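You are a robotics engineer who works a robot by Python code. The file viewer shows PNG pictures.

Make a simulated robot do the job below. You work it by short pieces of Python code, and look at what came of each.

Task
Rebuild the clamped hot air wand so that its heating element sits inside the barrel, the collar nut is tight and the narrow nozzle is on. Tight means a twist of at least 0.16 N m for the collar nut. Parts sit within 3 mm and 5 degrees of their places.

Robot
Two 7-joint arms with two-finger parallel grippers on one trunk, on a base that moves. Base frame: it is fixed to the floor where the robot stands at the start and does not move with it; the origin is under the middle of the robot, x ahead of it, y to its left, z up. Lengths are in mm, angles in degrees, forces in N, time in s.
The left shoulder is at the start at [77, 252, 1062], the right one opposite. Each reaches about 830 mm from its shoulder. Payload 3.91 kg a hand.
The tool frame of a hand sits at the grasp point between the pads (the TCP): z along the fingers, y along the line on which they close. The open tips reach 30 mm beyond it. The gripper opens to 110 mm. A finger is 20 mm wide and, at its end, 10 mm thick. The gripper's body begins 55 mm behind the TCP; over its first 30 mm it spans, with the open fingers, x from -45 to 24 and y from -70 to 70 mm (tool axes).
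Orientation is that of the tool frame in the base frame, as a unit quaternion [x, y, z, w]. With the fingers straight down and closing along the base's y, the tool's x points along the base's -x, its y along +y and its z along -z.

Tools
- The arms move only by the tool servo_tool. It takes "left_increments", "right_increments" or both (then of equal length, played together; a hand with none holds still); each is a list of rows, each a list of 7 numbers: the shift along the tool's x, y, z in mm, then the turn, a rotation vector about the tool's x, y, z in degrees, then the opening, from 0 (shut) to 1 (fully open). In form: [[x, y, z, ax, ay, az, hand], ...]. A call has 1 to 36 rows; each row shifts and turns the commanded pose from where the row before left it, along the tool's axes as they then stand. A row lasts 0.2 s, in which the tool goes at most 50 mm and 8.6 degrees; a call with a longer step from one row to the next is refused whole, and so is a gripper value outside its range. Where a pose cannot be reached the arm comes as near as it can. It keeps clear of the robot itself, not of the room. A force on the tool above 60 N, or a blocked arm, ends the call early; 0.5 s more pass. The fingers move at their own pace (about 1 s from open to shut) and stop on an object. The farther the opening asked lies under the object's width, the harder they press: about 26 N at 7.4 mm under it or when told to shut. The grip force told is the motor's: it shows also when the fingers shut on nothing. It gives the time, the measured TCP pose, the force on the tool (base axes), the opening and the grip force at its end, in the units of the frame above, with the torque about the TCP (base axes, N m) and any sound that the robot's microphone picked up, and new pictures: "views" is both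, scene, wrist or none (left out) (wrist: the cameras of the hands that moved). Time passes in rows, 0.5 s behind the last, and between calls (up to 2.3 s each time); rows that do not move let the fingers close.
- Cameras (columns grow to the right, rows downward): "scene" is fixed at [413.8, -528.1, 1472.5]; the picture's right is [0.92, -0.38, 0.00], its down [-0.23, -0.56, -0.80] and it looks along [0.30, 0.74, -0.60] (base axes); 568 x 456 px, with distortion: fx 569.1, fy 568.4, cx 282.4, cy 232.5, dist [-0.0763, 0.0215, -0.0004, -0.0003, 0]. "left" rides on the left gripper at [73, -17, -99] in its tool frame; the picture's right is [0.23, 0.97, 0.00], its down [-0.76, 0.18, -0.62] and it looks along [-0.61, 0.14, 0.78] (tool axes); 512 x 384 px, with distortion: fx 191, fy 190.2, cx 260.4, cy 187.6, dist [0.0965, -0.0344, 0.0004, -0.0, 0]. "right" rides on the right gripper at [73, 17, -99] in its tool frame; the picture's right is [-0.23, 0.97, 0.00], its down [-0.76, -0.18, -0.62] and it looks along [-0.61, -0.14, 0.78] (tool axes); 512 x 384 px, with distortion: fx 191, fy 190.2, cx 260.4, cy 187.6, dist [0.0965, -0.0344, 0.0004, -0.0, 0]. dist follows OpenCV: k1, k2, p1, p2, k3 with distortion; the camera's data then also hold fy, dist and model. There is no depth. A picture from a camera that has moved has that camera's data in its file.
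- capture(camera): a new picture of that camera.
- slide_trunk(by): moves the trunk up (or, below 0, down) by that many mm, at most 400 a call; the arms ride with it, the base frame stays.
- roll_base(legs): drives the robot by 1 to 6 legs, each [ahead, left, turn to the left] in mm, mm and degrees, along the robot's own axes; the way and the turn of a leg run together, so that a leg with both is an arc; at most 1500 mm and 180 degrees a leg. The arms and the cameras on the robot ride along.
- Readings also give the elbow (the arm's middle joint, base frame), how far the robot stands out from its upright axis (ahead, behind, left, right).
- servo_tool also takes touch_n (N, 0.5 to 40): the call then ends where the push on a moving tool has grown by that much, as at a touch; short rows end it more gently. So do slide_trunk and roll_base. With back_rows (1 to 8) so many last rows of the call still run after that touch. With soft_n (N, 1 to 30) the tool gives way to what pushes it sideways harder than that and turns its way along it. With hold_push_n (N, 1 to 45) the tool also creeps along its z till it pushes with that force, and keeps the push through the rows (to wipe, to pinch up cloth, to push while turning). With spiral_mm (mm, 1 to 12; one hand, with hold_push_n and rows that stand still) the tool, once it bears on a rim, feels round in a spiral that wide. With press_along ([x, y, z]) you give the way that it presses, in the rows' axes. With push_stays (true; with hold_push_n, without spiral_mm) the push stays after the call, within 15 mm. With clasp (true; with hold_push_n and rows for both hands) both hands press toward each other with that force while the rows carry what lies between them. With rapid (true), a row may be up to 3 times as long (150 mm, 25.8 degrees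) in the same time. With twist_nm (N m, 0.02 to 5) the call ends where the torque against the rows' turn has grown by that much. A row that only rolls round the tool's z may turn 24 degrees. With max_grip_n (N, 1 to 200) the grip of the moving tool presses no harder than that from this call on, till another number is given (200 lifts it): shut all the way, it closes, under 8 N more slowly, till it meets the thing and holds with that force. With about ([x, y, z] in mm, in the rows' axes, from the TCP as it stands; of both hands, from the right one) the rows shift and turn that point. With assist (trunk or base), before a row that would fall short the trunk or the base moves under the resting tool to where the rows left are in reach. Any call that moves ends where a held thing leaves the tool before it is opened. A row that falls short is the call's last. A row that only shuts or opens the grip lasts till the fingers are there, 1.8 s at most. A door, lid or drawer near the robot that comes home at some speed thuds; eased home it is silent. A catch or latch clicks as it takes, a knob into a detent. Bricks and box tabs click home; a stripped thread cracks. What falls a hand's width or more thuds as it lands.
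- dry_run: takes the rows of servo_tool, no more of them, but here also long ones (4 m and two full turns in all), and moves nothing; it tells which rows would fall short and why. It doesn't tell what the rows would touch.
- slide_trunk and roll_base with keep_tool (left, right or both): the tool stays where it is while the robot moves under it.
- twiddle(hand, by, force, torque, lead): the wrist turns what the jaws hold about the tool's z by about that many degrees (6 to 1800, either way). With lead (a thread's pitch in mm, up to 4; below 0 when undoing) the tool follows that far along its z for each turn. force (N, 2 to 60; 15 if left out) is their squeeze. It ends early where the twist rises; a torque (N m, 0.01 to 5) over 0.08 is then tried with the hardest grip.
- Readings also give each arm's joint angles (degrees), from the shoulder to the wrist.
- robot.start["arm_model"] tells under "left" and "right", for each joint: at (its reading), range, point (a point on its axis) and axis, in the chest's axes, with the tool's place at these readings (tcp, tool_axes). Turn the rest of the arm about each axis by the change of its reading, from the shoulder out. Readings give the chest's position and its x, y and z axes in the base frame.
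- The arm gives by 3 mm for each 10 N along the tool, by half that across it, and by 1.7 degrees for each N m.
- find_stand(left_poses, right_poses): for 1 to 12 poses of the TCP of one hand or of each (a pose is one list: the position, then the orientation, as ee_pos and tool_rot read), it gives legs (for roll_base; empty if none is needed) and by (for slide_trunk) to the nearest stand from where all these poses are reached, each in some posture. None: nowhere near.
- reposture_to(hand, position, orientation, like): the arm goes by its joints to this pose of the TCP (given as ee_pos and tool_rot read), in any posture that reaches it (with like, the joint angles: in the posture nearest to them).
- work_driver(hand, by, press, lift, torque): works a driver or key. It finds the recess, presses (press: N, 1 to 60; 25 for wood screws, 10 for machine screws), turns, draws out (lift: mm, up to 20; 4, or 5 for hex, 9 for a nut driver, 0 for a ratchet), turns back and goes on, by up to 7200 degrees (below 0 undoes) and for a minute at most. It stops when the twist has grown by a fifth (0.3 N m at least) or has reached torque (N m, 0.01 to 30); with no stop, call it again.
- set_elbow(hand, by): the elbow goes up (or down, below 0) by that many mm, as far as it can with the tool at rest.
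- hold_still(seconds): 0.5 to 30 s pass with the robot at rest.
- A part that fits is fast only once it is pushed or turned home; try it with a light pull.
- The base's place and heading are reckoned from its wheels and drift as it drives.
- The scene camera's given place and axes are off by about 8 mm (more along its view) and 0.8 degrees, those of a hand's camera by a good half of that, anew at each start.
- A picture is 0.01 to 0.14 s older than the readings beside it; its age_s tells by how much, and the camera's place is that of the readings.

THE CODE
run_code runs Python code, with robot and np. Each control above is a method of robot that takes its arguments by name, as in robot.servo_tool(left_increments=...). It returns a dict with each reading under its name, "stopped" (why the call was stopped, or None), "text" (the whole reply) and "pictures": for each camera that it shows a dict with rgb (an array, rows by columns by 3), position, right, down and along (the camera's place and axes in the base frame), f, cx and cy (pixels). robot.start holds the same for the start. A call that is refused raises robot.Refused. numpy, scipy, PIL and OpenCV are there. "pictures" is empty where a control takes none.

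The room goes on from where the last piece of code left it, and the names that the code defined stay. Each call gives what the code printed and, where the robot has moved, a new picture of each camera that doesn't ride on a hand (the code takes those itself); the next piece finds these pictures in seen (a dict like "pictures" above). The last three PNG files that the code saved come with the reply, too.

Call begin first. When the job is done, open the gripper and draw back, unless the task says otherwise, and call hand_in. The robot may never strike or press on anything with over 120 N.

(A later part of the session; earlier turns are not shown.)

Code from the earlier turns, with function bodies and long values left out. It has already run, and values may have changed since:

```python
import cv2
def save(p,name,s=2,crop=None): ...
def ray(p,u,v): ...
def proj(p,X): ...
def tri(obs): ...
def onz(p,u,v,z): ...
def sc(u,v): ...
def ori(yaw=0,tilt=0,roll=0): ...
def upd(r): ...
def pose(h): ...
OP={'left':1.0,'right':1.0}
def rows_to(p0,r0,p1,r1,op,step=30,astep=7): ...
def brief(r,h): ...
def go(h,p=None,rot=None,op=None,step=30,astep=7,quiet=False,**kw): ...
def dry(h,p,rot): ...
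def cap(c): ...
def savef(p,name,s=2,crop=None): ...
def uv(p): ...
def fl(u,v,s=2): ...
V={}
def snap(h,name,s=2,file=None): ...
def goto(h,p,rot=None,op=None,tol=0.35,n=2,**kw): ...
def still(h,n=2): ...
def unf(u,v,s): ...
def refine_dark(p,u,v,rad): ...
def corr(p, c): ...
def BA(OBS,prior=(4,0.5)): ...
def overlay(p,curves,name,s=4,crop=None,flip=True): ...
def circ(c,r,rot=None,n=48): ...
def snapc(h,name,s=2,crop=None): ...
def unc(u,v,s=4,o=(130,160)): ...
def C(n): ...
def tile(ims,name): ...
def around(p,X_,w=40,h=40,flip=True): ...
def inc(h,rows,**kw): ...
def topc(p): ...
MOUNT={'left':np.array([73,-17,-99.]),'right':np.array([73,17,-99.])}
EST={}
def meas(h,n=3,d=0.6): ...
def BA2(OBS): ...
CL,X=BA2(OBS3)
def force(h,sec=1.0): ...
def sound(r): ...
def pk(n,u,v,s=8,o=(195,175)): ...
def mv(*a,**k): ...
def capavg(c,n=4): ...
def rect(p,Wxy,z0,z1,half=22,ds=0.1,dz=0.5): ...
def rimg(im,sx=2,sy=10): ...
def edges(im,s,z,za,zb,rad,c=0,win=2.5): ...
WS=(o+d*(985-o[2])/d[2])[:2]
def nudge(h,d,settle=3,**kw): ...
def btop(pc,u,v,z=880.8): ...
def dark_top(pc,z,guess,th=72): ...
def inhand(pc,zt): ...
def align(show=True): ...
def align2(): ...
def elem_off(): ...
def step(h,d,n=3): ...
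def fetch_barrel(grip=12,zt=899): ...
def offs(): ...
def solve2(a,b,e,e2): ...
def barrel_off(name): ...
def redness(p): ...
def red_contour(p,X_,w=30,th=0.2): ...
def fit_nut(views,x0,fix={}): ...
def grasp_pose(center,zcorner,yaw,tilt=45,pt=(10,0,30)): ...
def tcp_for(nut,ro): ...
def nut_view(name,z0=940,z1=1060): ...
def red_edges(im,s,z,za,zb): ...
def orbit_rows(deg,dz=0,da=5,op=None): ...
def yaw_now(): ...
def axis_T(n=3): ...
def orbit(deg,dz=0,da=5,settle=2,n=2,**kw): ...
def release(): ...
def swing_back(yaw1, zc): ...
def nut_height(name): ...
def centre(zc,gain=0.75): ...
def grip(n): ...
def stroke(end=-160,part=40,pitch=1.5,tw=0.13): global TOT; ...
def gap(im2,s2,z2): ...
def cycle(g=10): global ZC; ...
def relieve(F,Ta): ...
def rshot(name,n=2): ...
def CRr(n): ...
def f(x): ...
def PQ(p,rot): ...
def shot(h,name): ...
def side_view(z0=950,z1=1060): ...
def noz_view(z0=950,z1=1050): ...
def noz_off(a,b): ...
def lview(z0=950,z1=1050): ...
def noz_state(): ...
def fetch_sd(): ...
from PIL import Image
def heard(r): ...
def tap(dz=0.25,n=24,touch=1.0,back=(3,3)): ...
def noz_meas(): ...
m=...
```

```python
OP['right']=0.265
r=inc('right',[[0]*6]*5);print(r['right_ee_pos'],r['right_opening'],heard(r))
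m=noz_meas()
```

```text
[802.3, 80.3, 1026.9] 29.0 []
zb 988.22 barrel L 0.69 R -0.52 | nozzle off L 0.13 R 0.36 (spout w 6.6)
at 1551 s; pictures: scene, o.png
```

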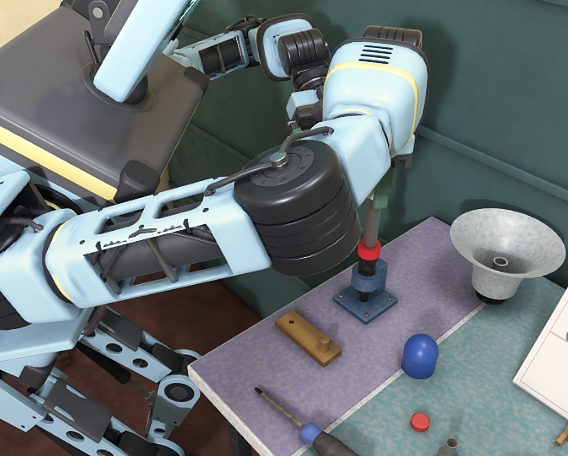

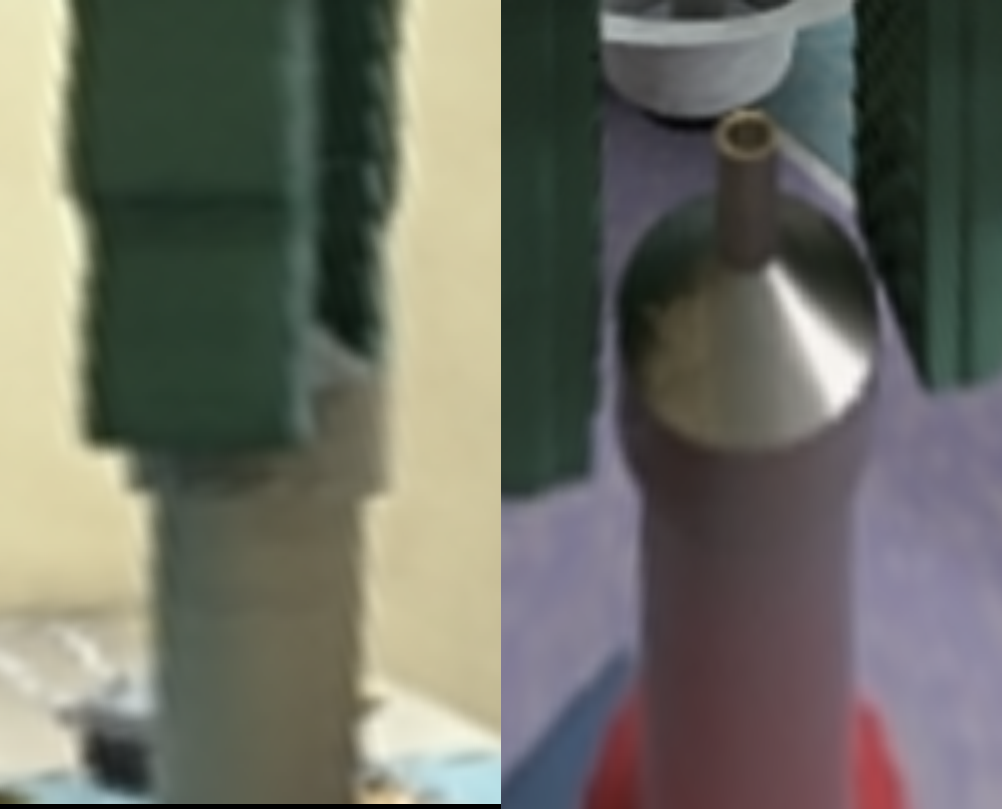

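```python
OP['right']=0.42
r=inc('right',[[0]*6]*4);print(r['right_opening'],heard(r))
r=nudge('right',np.array([0,0,45.]),step=6);print(heard(r))
mv('right',op=0.0,max_grip_n=24,settle=7)
r=nudge('right',np.array([0,0,-5.]),step=2,touch_n=1.5)
meas('right',2,d=0.4)
a,b=noz_view(950,1060);print(noz_state())
```

```text
46.0 []
[]
right pos [802.1, 81.1, 1069.8] rot [0.087, 0.996, 0.0, 0.003] F [0.3, -0.7, -0.1] T [0.02, -0.02, 0.02] open 0.1 grip 19.7 stopped: None
meas [ 800.98   80.69 1063.68] sd [1.05 0.62 0.57] yaw/tilt [-9.98 -0.34 -0.03]
(0.76, 988.5)
at 1561 s; pictures: scene, o.png
```

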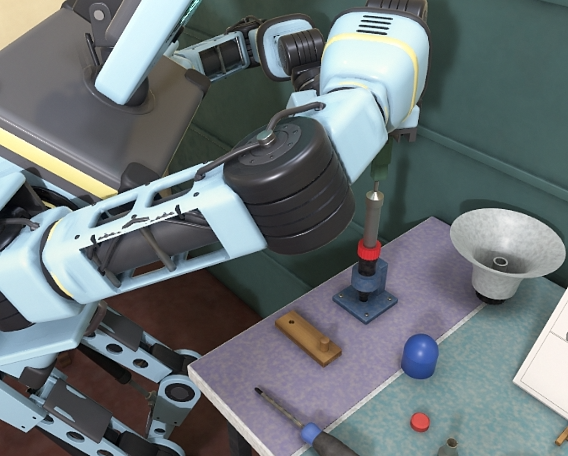

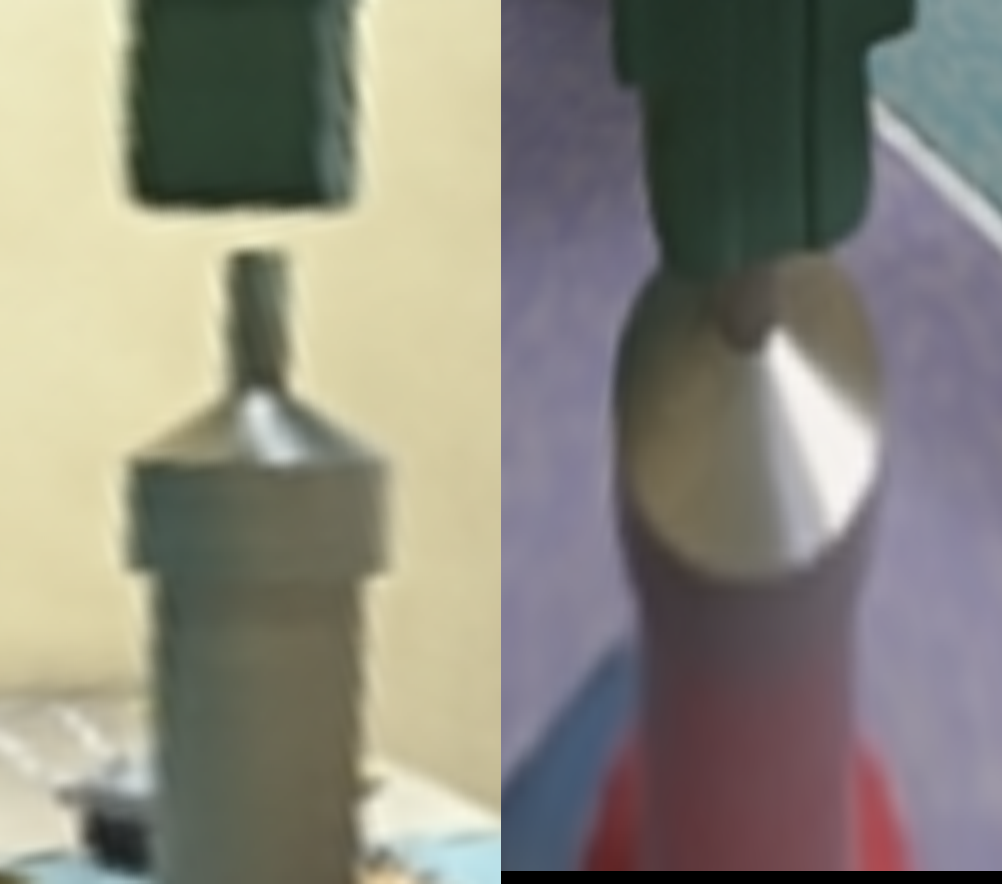

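```python
def scene_off():
    SE=capavg('scene',2);im,s,z,e=rect(SE,WS,940,990,half=25)
    return float(edges(im,s,z,950,968,10.7,c=0.7)[0])
nudge('right',np.array([-0.6,0.2,-3.]),step=1,touch_n=1.5)
print('ref',noz_state(),scene_off())
LOG=[]
for i in range(14):
    r,hs=step('right',[0,0,-0.7]);st=noz_state();so=scene_off();print('     ',st,so)
    F=r['right_mean force']
    if hs or F[2]>14 or abs(st[0]-0.75)>0.45 or np.hypot(F[0],F[1])>1.0: break
```

```text
ref (0.78, 988.5) 0.72
[ 800.4   80.9 1060. ] [800.2, 81.2, 1059.5] [0.18, 0.09, 0.21] [-0.02, 0.02, -0.01] 0.1 []
      (0.77, 988.5) 0.74
[ 800.4   80.9 1059.3] [800.2, 80.7, 1059.6] [0.15, -0.07, -0.17] [0.02, -0.02, 0.03] 0.1 []
      (0.77, 988.5) 0.72
[ 800.4   80.9 1058.6] [800.2, 80.7, 1059.7] [0.39, -0.36, 0.09] [0.0, 0.01, -0.01] 0.1 []
      (0.77, 988.5) 0.71
[ 800.4   80.9 1057.9] [800.0, 80.7, 1058.6] [0.02, 0.3, 1.06] [0.0, 0.0, -0.03] 0.1 []
      (0.72, 988.0) 0.62
[ 800.4   80.9 1057.2] [799.9, 80.7, 1058.2] [-0.21, -0.14, 1.68] [0.03, 0.0, 0.01] 0.1 []
      (0.68, 987.25) 0.74
[ 800.4   80.9 1056.5] [800.0, 81.0, 1057.7] [-0.12, 0.14, 2.35] [0.02, 0.01, 0.01] 0.1 []
      (0.65, 987.25) 0.8
[ 800.4   80.9 1055.8] [800.0, 81.1, 1057.7] [-0.41, -0.16, 2.14] [0.0, 0.02, 0.02] 0.1 []
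      (0.65, 987.25) 0.72
[ 800.4   80.9 1055.1] [801.5, 81.0, 1056.8] [0.04, -0.11, 3.4] [-0.03, 0.05, -0.04] 0.1 []
      (0.59, 986.25) 0.76
[ 800.4   80.9 1054.4] [801.0, 81.4, 1056.3] [0.11, -0.11, 4.18] [-0.02, 0.01, -0.01] 0.1 []
      (0.58, 986.0) 0.74
[ 800.4   80.9 1053.7] [802.2, 81.1, 1055.0] [-0.17, -0.39, 2.2] [0.0, 0.01, -0.01] 0.1 []
      (0.58, 983.75) 0.76
[ 800.4   80.9 1053. ] [802.2, 81.1, 1055.0] [0.2, 0.11, 3.07] [0.0, -0.02, 0.01] 0.1 []
      (0.61, 983.75) 0.69
[ 800.4   80.9 1052.3] [800.3, 80.7, 1054.2] [-0.2, 0.17, 3.02] [-0.02, 0.0, -0.03] 0.1 []
      (0.57, 983.25) 0.79
[ 800.4   80.9 1051.6] [799.9, 80.9, 1053.9] [-0.61, 0.18, 3.89] [0.0, 0.03, 0.0] 0.1 []
      (0.56, 983.0) 0.77
[ 800.4   80.9 1050.9] [800.2, 80.6, 1054.6] [-0.13, 0.0, 5.41] [0.04, 0.01, 0.04] 0.1 []
      (0.52, 982.25) 0.68
at 1575 s; pictures: scene
```

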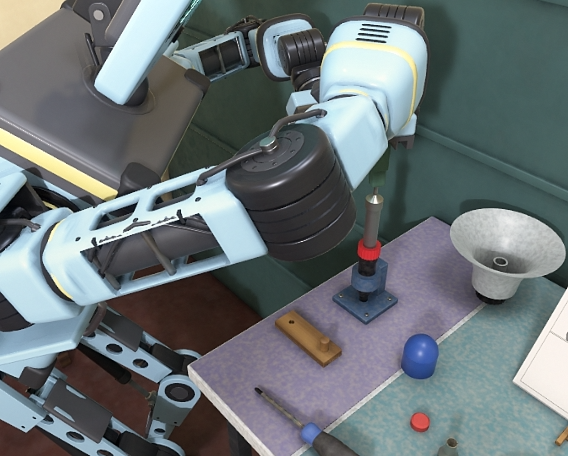

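```python
for i in range(16):
    r,hs=step('right',[0,0,-0.7]);st=noz_state();so=scene_off();print('     ',st,so)
    F=r['right_mean force']
    if hs or F[2]>14 or abs(so-0.73)>0.35 or np.hypot(F[0],F[1])>1.1: break
```

```text
[ 800.4   80.9 1050.2] [799.7, 80.8, 1054.3] [0.06, -0.34, 6.49] [-0.04, -0.05, 0.01] 0.1 []
      (0.51, 982.25) 0.7
[ 800.4   80.9 1049.5] [799.9, 80.2, 1053.6] [0.32, 0.28, 6.61] [0.01, 0.0, 0.02] 0.1 []
      (0.48, 981.5) 0.72
[ 800.4   80.9 1048.8] [800.0, 80.1, 1053.6] [-0.52, 0.04, 5.98] [-0.01, 0.02, 0.02] 0.1 []
      (0.48, 981.5) 0.77
[ 800.4   80.9 1048.1] [800.3, 80.0, 1053.4] [-0.14, -0.39, 8.2] [0.0, -0.03, 0.04] 0.1 []
      (0.42, 981.25) 0.77
[ 800.4   80.9 1047.4] [800.3, 80.0, 1053.4] [0.0, 0.11, 8.08] [-0.02, 0.0, 0.02] 0.1 []
      (0.44, 981.25) 0.8
[ 800.4   80.9 1046.7] [800.3, 80.0, 1053.4] [-0.25, -0.18, 8.25] [-0.03, -0.04, 0.02] 0.1 []
      (0.44, 981.25) 0.82
[ 800.4   80.9 1046. ] [799.7, 81.3, 1052.3] [0.07, -0.1, 10.03] [0.05, -0.02, 0.0] 0.1 []
      (0.33, 981.0) 0.83
[ 800.4   80.9 1045.3] [799.8, 81.3, 1051.8] [0.05, -0.59, 11.4] [-0.03, 0.02, 0.0] 0.1 []
      (0.27, 980.25) 0.76
[ 800.4   80.9 1044.6] [800.2, 81.2, 1052.4] [-0.47, 0.39, 12.1] [-0.02, 0.02, 0.0] 0.1 []
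      (0.22, 980.25) 0.7
[ 800.4   80.9 1043.9] [801.4, 81.2, 1048.6] [-0.54, -0.77, 8.88] [0.0, 0.04, 0.02] 0.1 ['heard: snap']
      (0.35, 977.5) 0.69
at 1584 s; pictures: scene
```

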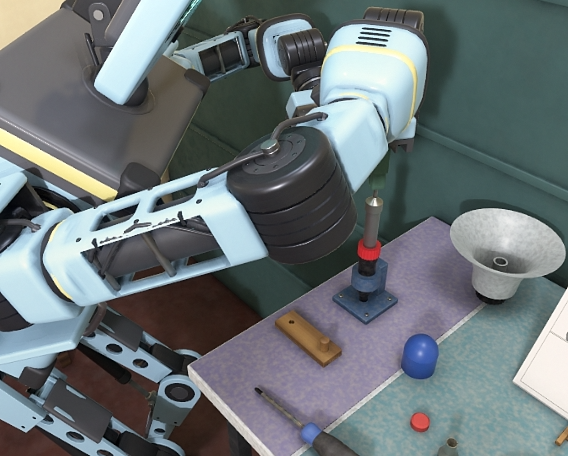

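```python
for i in range(8):
    r,hs=step('right',[0,0,1.0]);st=noz_state();so=scene_off();print('     ',st,so)
    if hs or r['right_mean force'][2]<0.4: break
r=nudge('right',np.array([0,0,30.]),step=6);print(heard(r))
a,b=noz_view(950,1060);print(noz_state(),scene_off())
```

```text
[ 800.4   80.9 1044.9] [801.5, 81.1, 1048.6] [-0.78, -0.04, 6.32] [-0.02, 0.03, 0.04] 0.1 []
      (0.38, 977.5) 0.87
[ 800.4   80.9 1045.9] [800.1, 79.9, 1050.1] [0.21, 0.34, 4.34] [0.01, 0.01, 0.04] 0.1 []
      (0.86, 977.75) 0.54
[ 800.4   80.9 1046.9] [801.2, 80.4, 1050.0] [0.04, 0.35, 2.53] [-0.02, -0.02, 0.03] 0.1 []
      (0.59, 977.75) 0.8
[ 800.4   80.9 1047.9] [801.2, 80.5, 1050.0] [0.27, 0.54, 0.16] [0.01, -0.01, -0.05] 0.1 []
      (0.77, 977.75) 0.9
[]
(0.74, 977.75) 0.72
at 1589 s; pictures: scene, o.png
```

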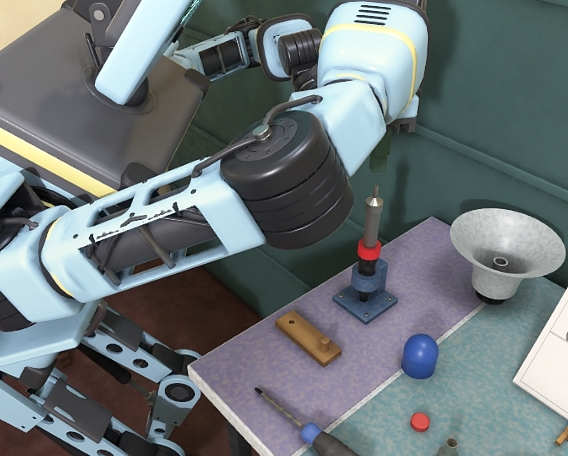

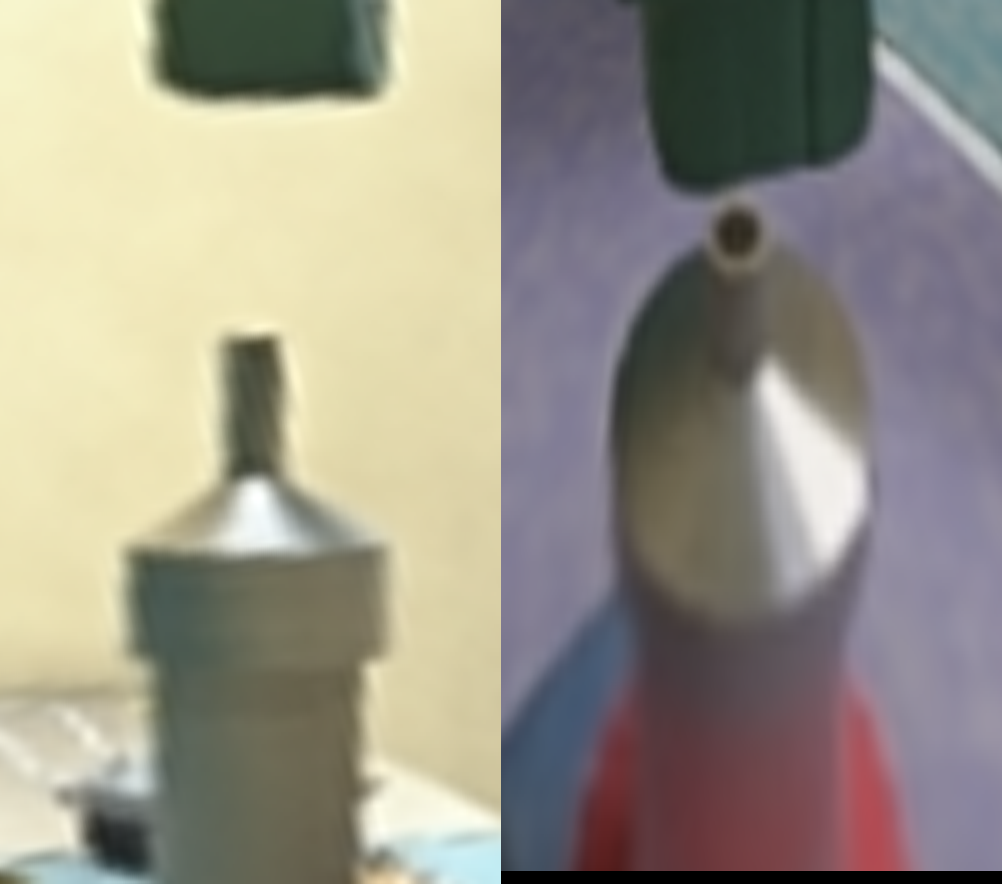

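```python
mv('right',[790,60,1130],ori(-10),step=12)
mv('right',[720,-40,1130],ori(-10),op=1.0,step=20)
shot('right','f1');shot('left','f2')
im,s,z,e_=lview() if False else (None,)*4
t,ro=EST['left'];p=dict(capavg('left',3));p['position']=t+ro.apply(MOUNT['left']);pl=corr(p,CL)
A=rect(pl,[800.4,81.2],840,1030,half=30)
SE=capavg('scene',3);B=rect(SE,WS,840,1030,half=30)
tile([rimg(A[0],0.5,2.5),rimg(B[0],0.5,2.5)],'o.png')
tile([Image.fromarray(robot.start['pictures']['scene']['rgb']),Image.fromarray(cap('scene')['rgb'])],'cmp.png')
tile([Image.fromarray(V['f1']['rgb']),Image.fromarray(V['f2']['rgb'])],'hands.png')
```

```text
right pos [791.8, 59.2, 1129.3] rot [0.088, 0.996, 0.002, -0.002] F [0.1, -1.3, 0.2] T [0.03, -0.01, -0.01] open 0.1 grip 20.8 stopped: None
right pos [721.1, -39.0, 1131.9] rot [0.086, 0.996, -0.001, 0.0] F [0.0, -0.4, 0.0] T [-0.01, 0.01, -0.02] open 109.8 grip 0.0 stopped: None
at 1593 s; pictures: scene, o.png, cmp.png, hands.png
```

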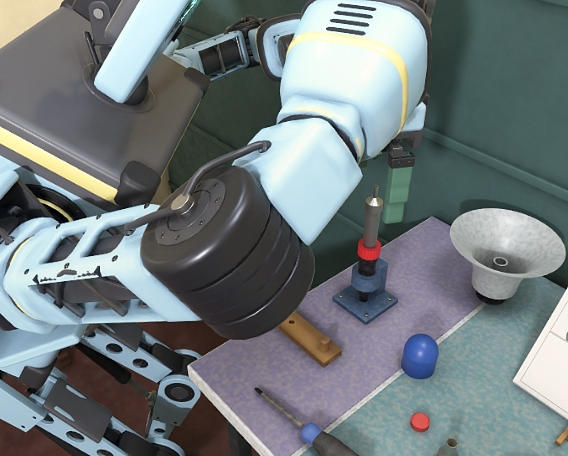

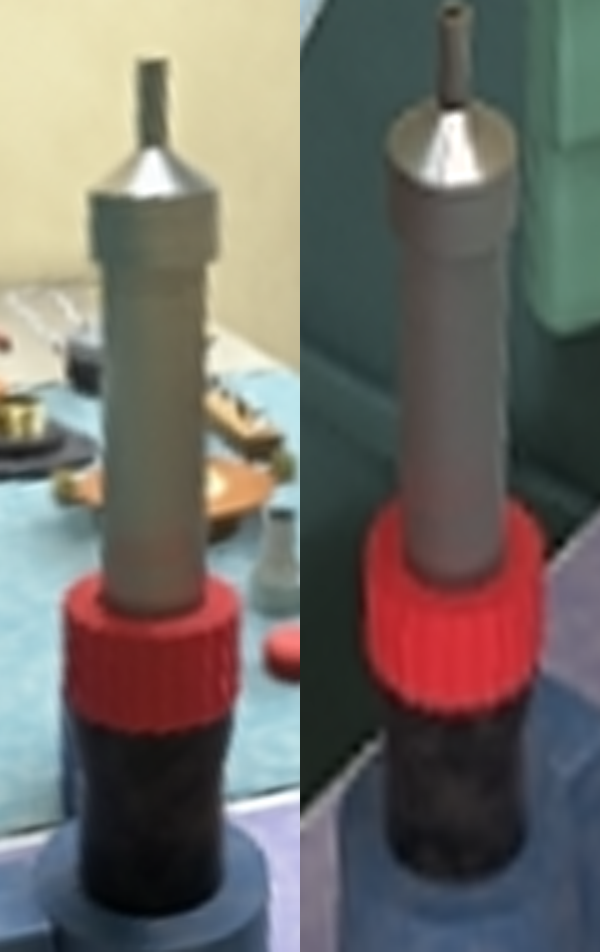

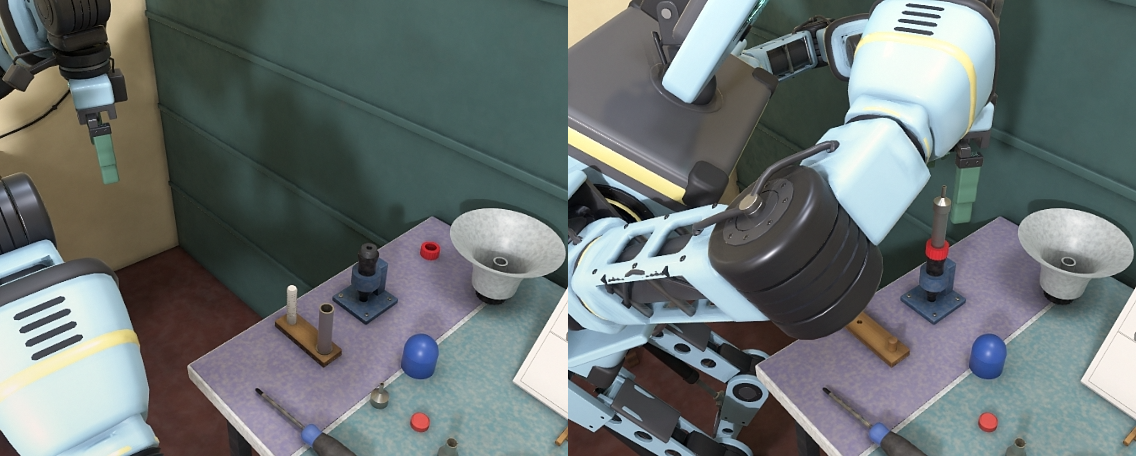

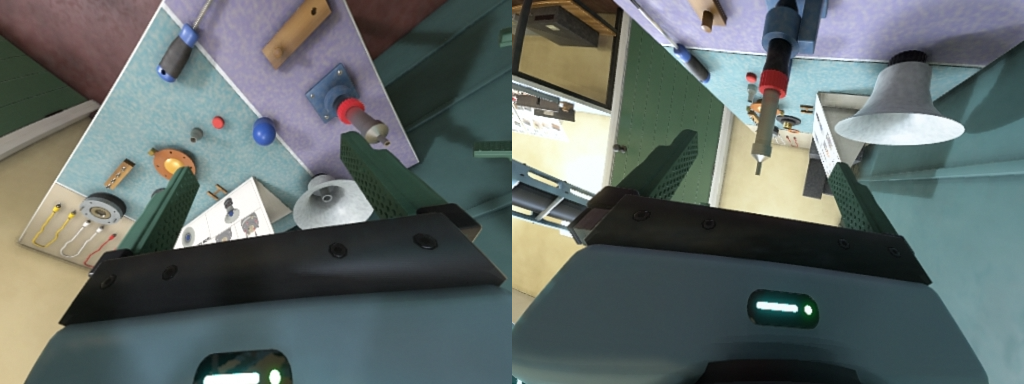

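```python
r1=mv('right',[640,-130,1110],ori(-20),op=1.0,step=20,touch_n=8)
r2=mv('left',[760,225,1080],EST['left'][1],op=1.0,step=12,touch_n=8)
r=robot.hold_still(seconds=3);print(r['text'])
```

```text
right pos [639.3, -130.6, 1111.0] rot [0.172, 0.985, 0.002, 0.0] F [0.3, 0.6, 0.0] T [-0.03, 0.0, -0.01] open 109.8 grip 0.1 stopped: None
left pos [760.4, 225.6, 1081.0] rot [0.627, 0.628, -0.326, 0.328] F [-0.3, 0.0, 0.0] T [-0.01, -0.04, 0.0] open 110.1 grip 0.1 stopped: None
clock: 1604.7
left_ee_pos: [760.4, 225.6, 1080.9]
left_tool_rot: [0.627, 0.627, -0.326, 0.327]
left_contact_force: [-0.5, -0.7, 0.7]
left_mean force: [0.02, -0.05, 0.0]
left_wrist_torque: [0.0, 0.01, 0.0]
left_opening: 110.1
left_gripper_force: 0.0
left_joint angles: [120.9, 68.4, -57.9, 141.5, 100.4, -55.8, 16.6]
left_elbow: [807.2, 663.5, 1075.3]
right_ee_pos: [639.3, -130.7, 1111.1]
right_tool_rot: [0.172, 0.985, 0.002, 0.0]
right_contact_force: [-0.3, -1.1, 0.2]
right_mean force: [-0.1, 0.06, -0.07]
right_wrist_torque: [0.03, -0.02, -0.01]
right_opening: 109.8
right_gripper_force: 0.0
right_joint angles: [149.4, 47.4, -82.4, 106.0, -63.0, 110.3, -122.6]
right_elbow: [398.4, -282.2, 1179.3]
trunk travel left (down, up): [-325.0, 189.0]
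robot x, y, heading: [352.0, 276.9, -27.1]
stands out: [488.0, 311.0, 621.0, 547.0]
chest position: [406.9, 248.9, 1075.1]
chest axes: [[0.7532, -0.3874, -0.5317], [0.4574, 0.8893, 0.0], [0.4728, -0.2432, 0.8469]]
stops so far: 1
at 1605 s; pictures: scene
```

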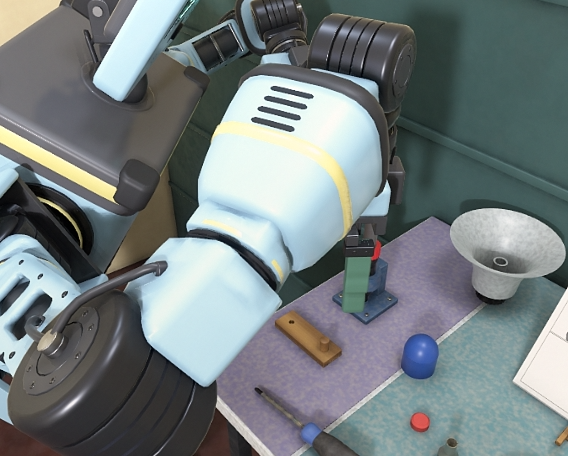

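```python
r1=mv('right',[585,-140,990],ori(-30),op=1.0,step=15,touch_n=6)
shot('left','f3');Image.fromarray(V['f3']['rgb']).rotate(180).resize((1024,768),Image.BICUBIC).save('o.png')
```

```text
right pos [583.6, -140.1, 988.4] rot [0.26, 0.966, 0.001, 0.0] F [0.8, 0.0, -0.3] T [0.02, -0.02, 0.03] open 109.8 grip 0.2 stopped: None
at 1611 s; pictures: scene, o.png
```

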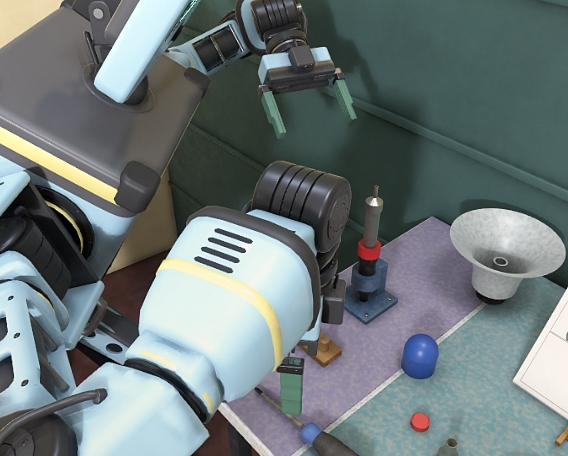

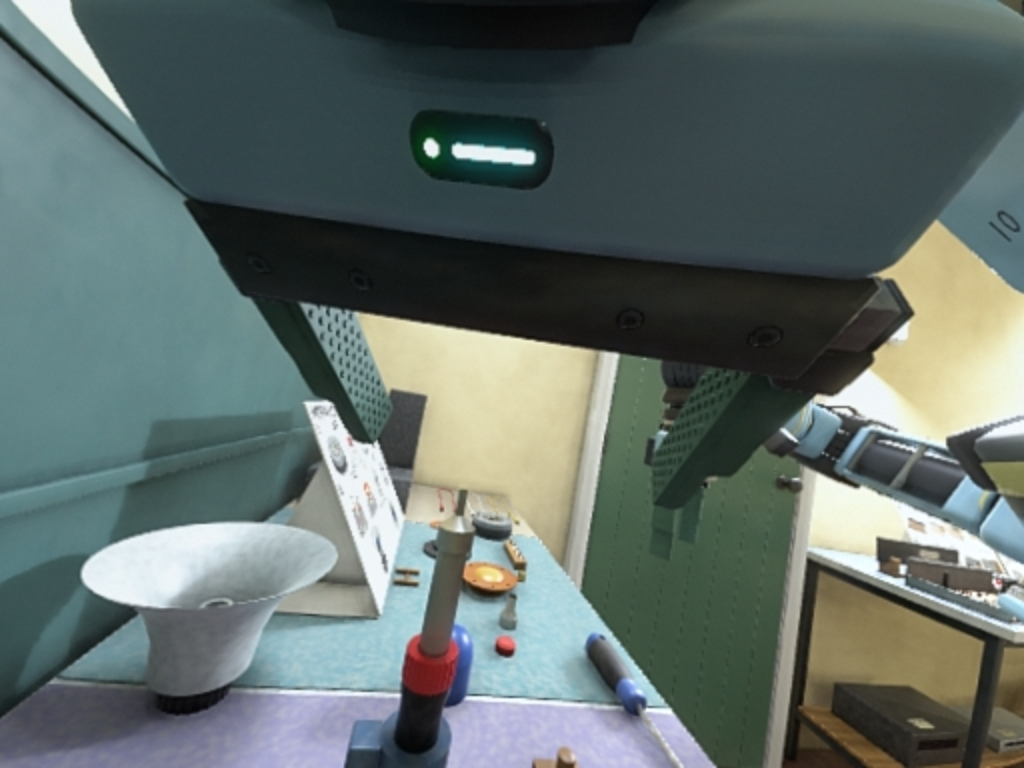

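Request:
hand_in()

```text
Handed in.
```

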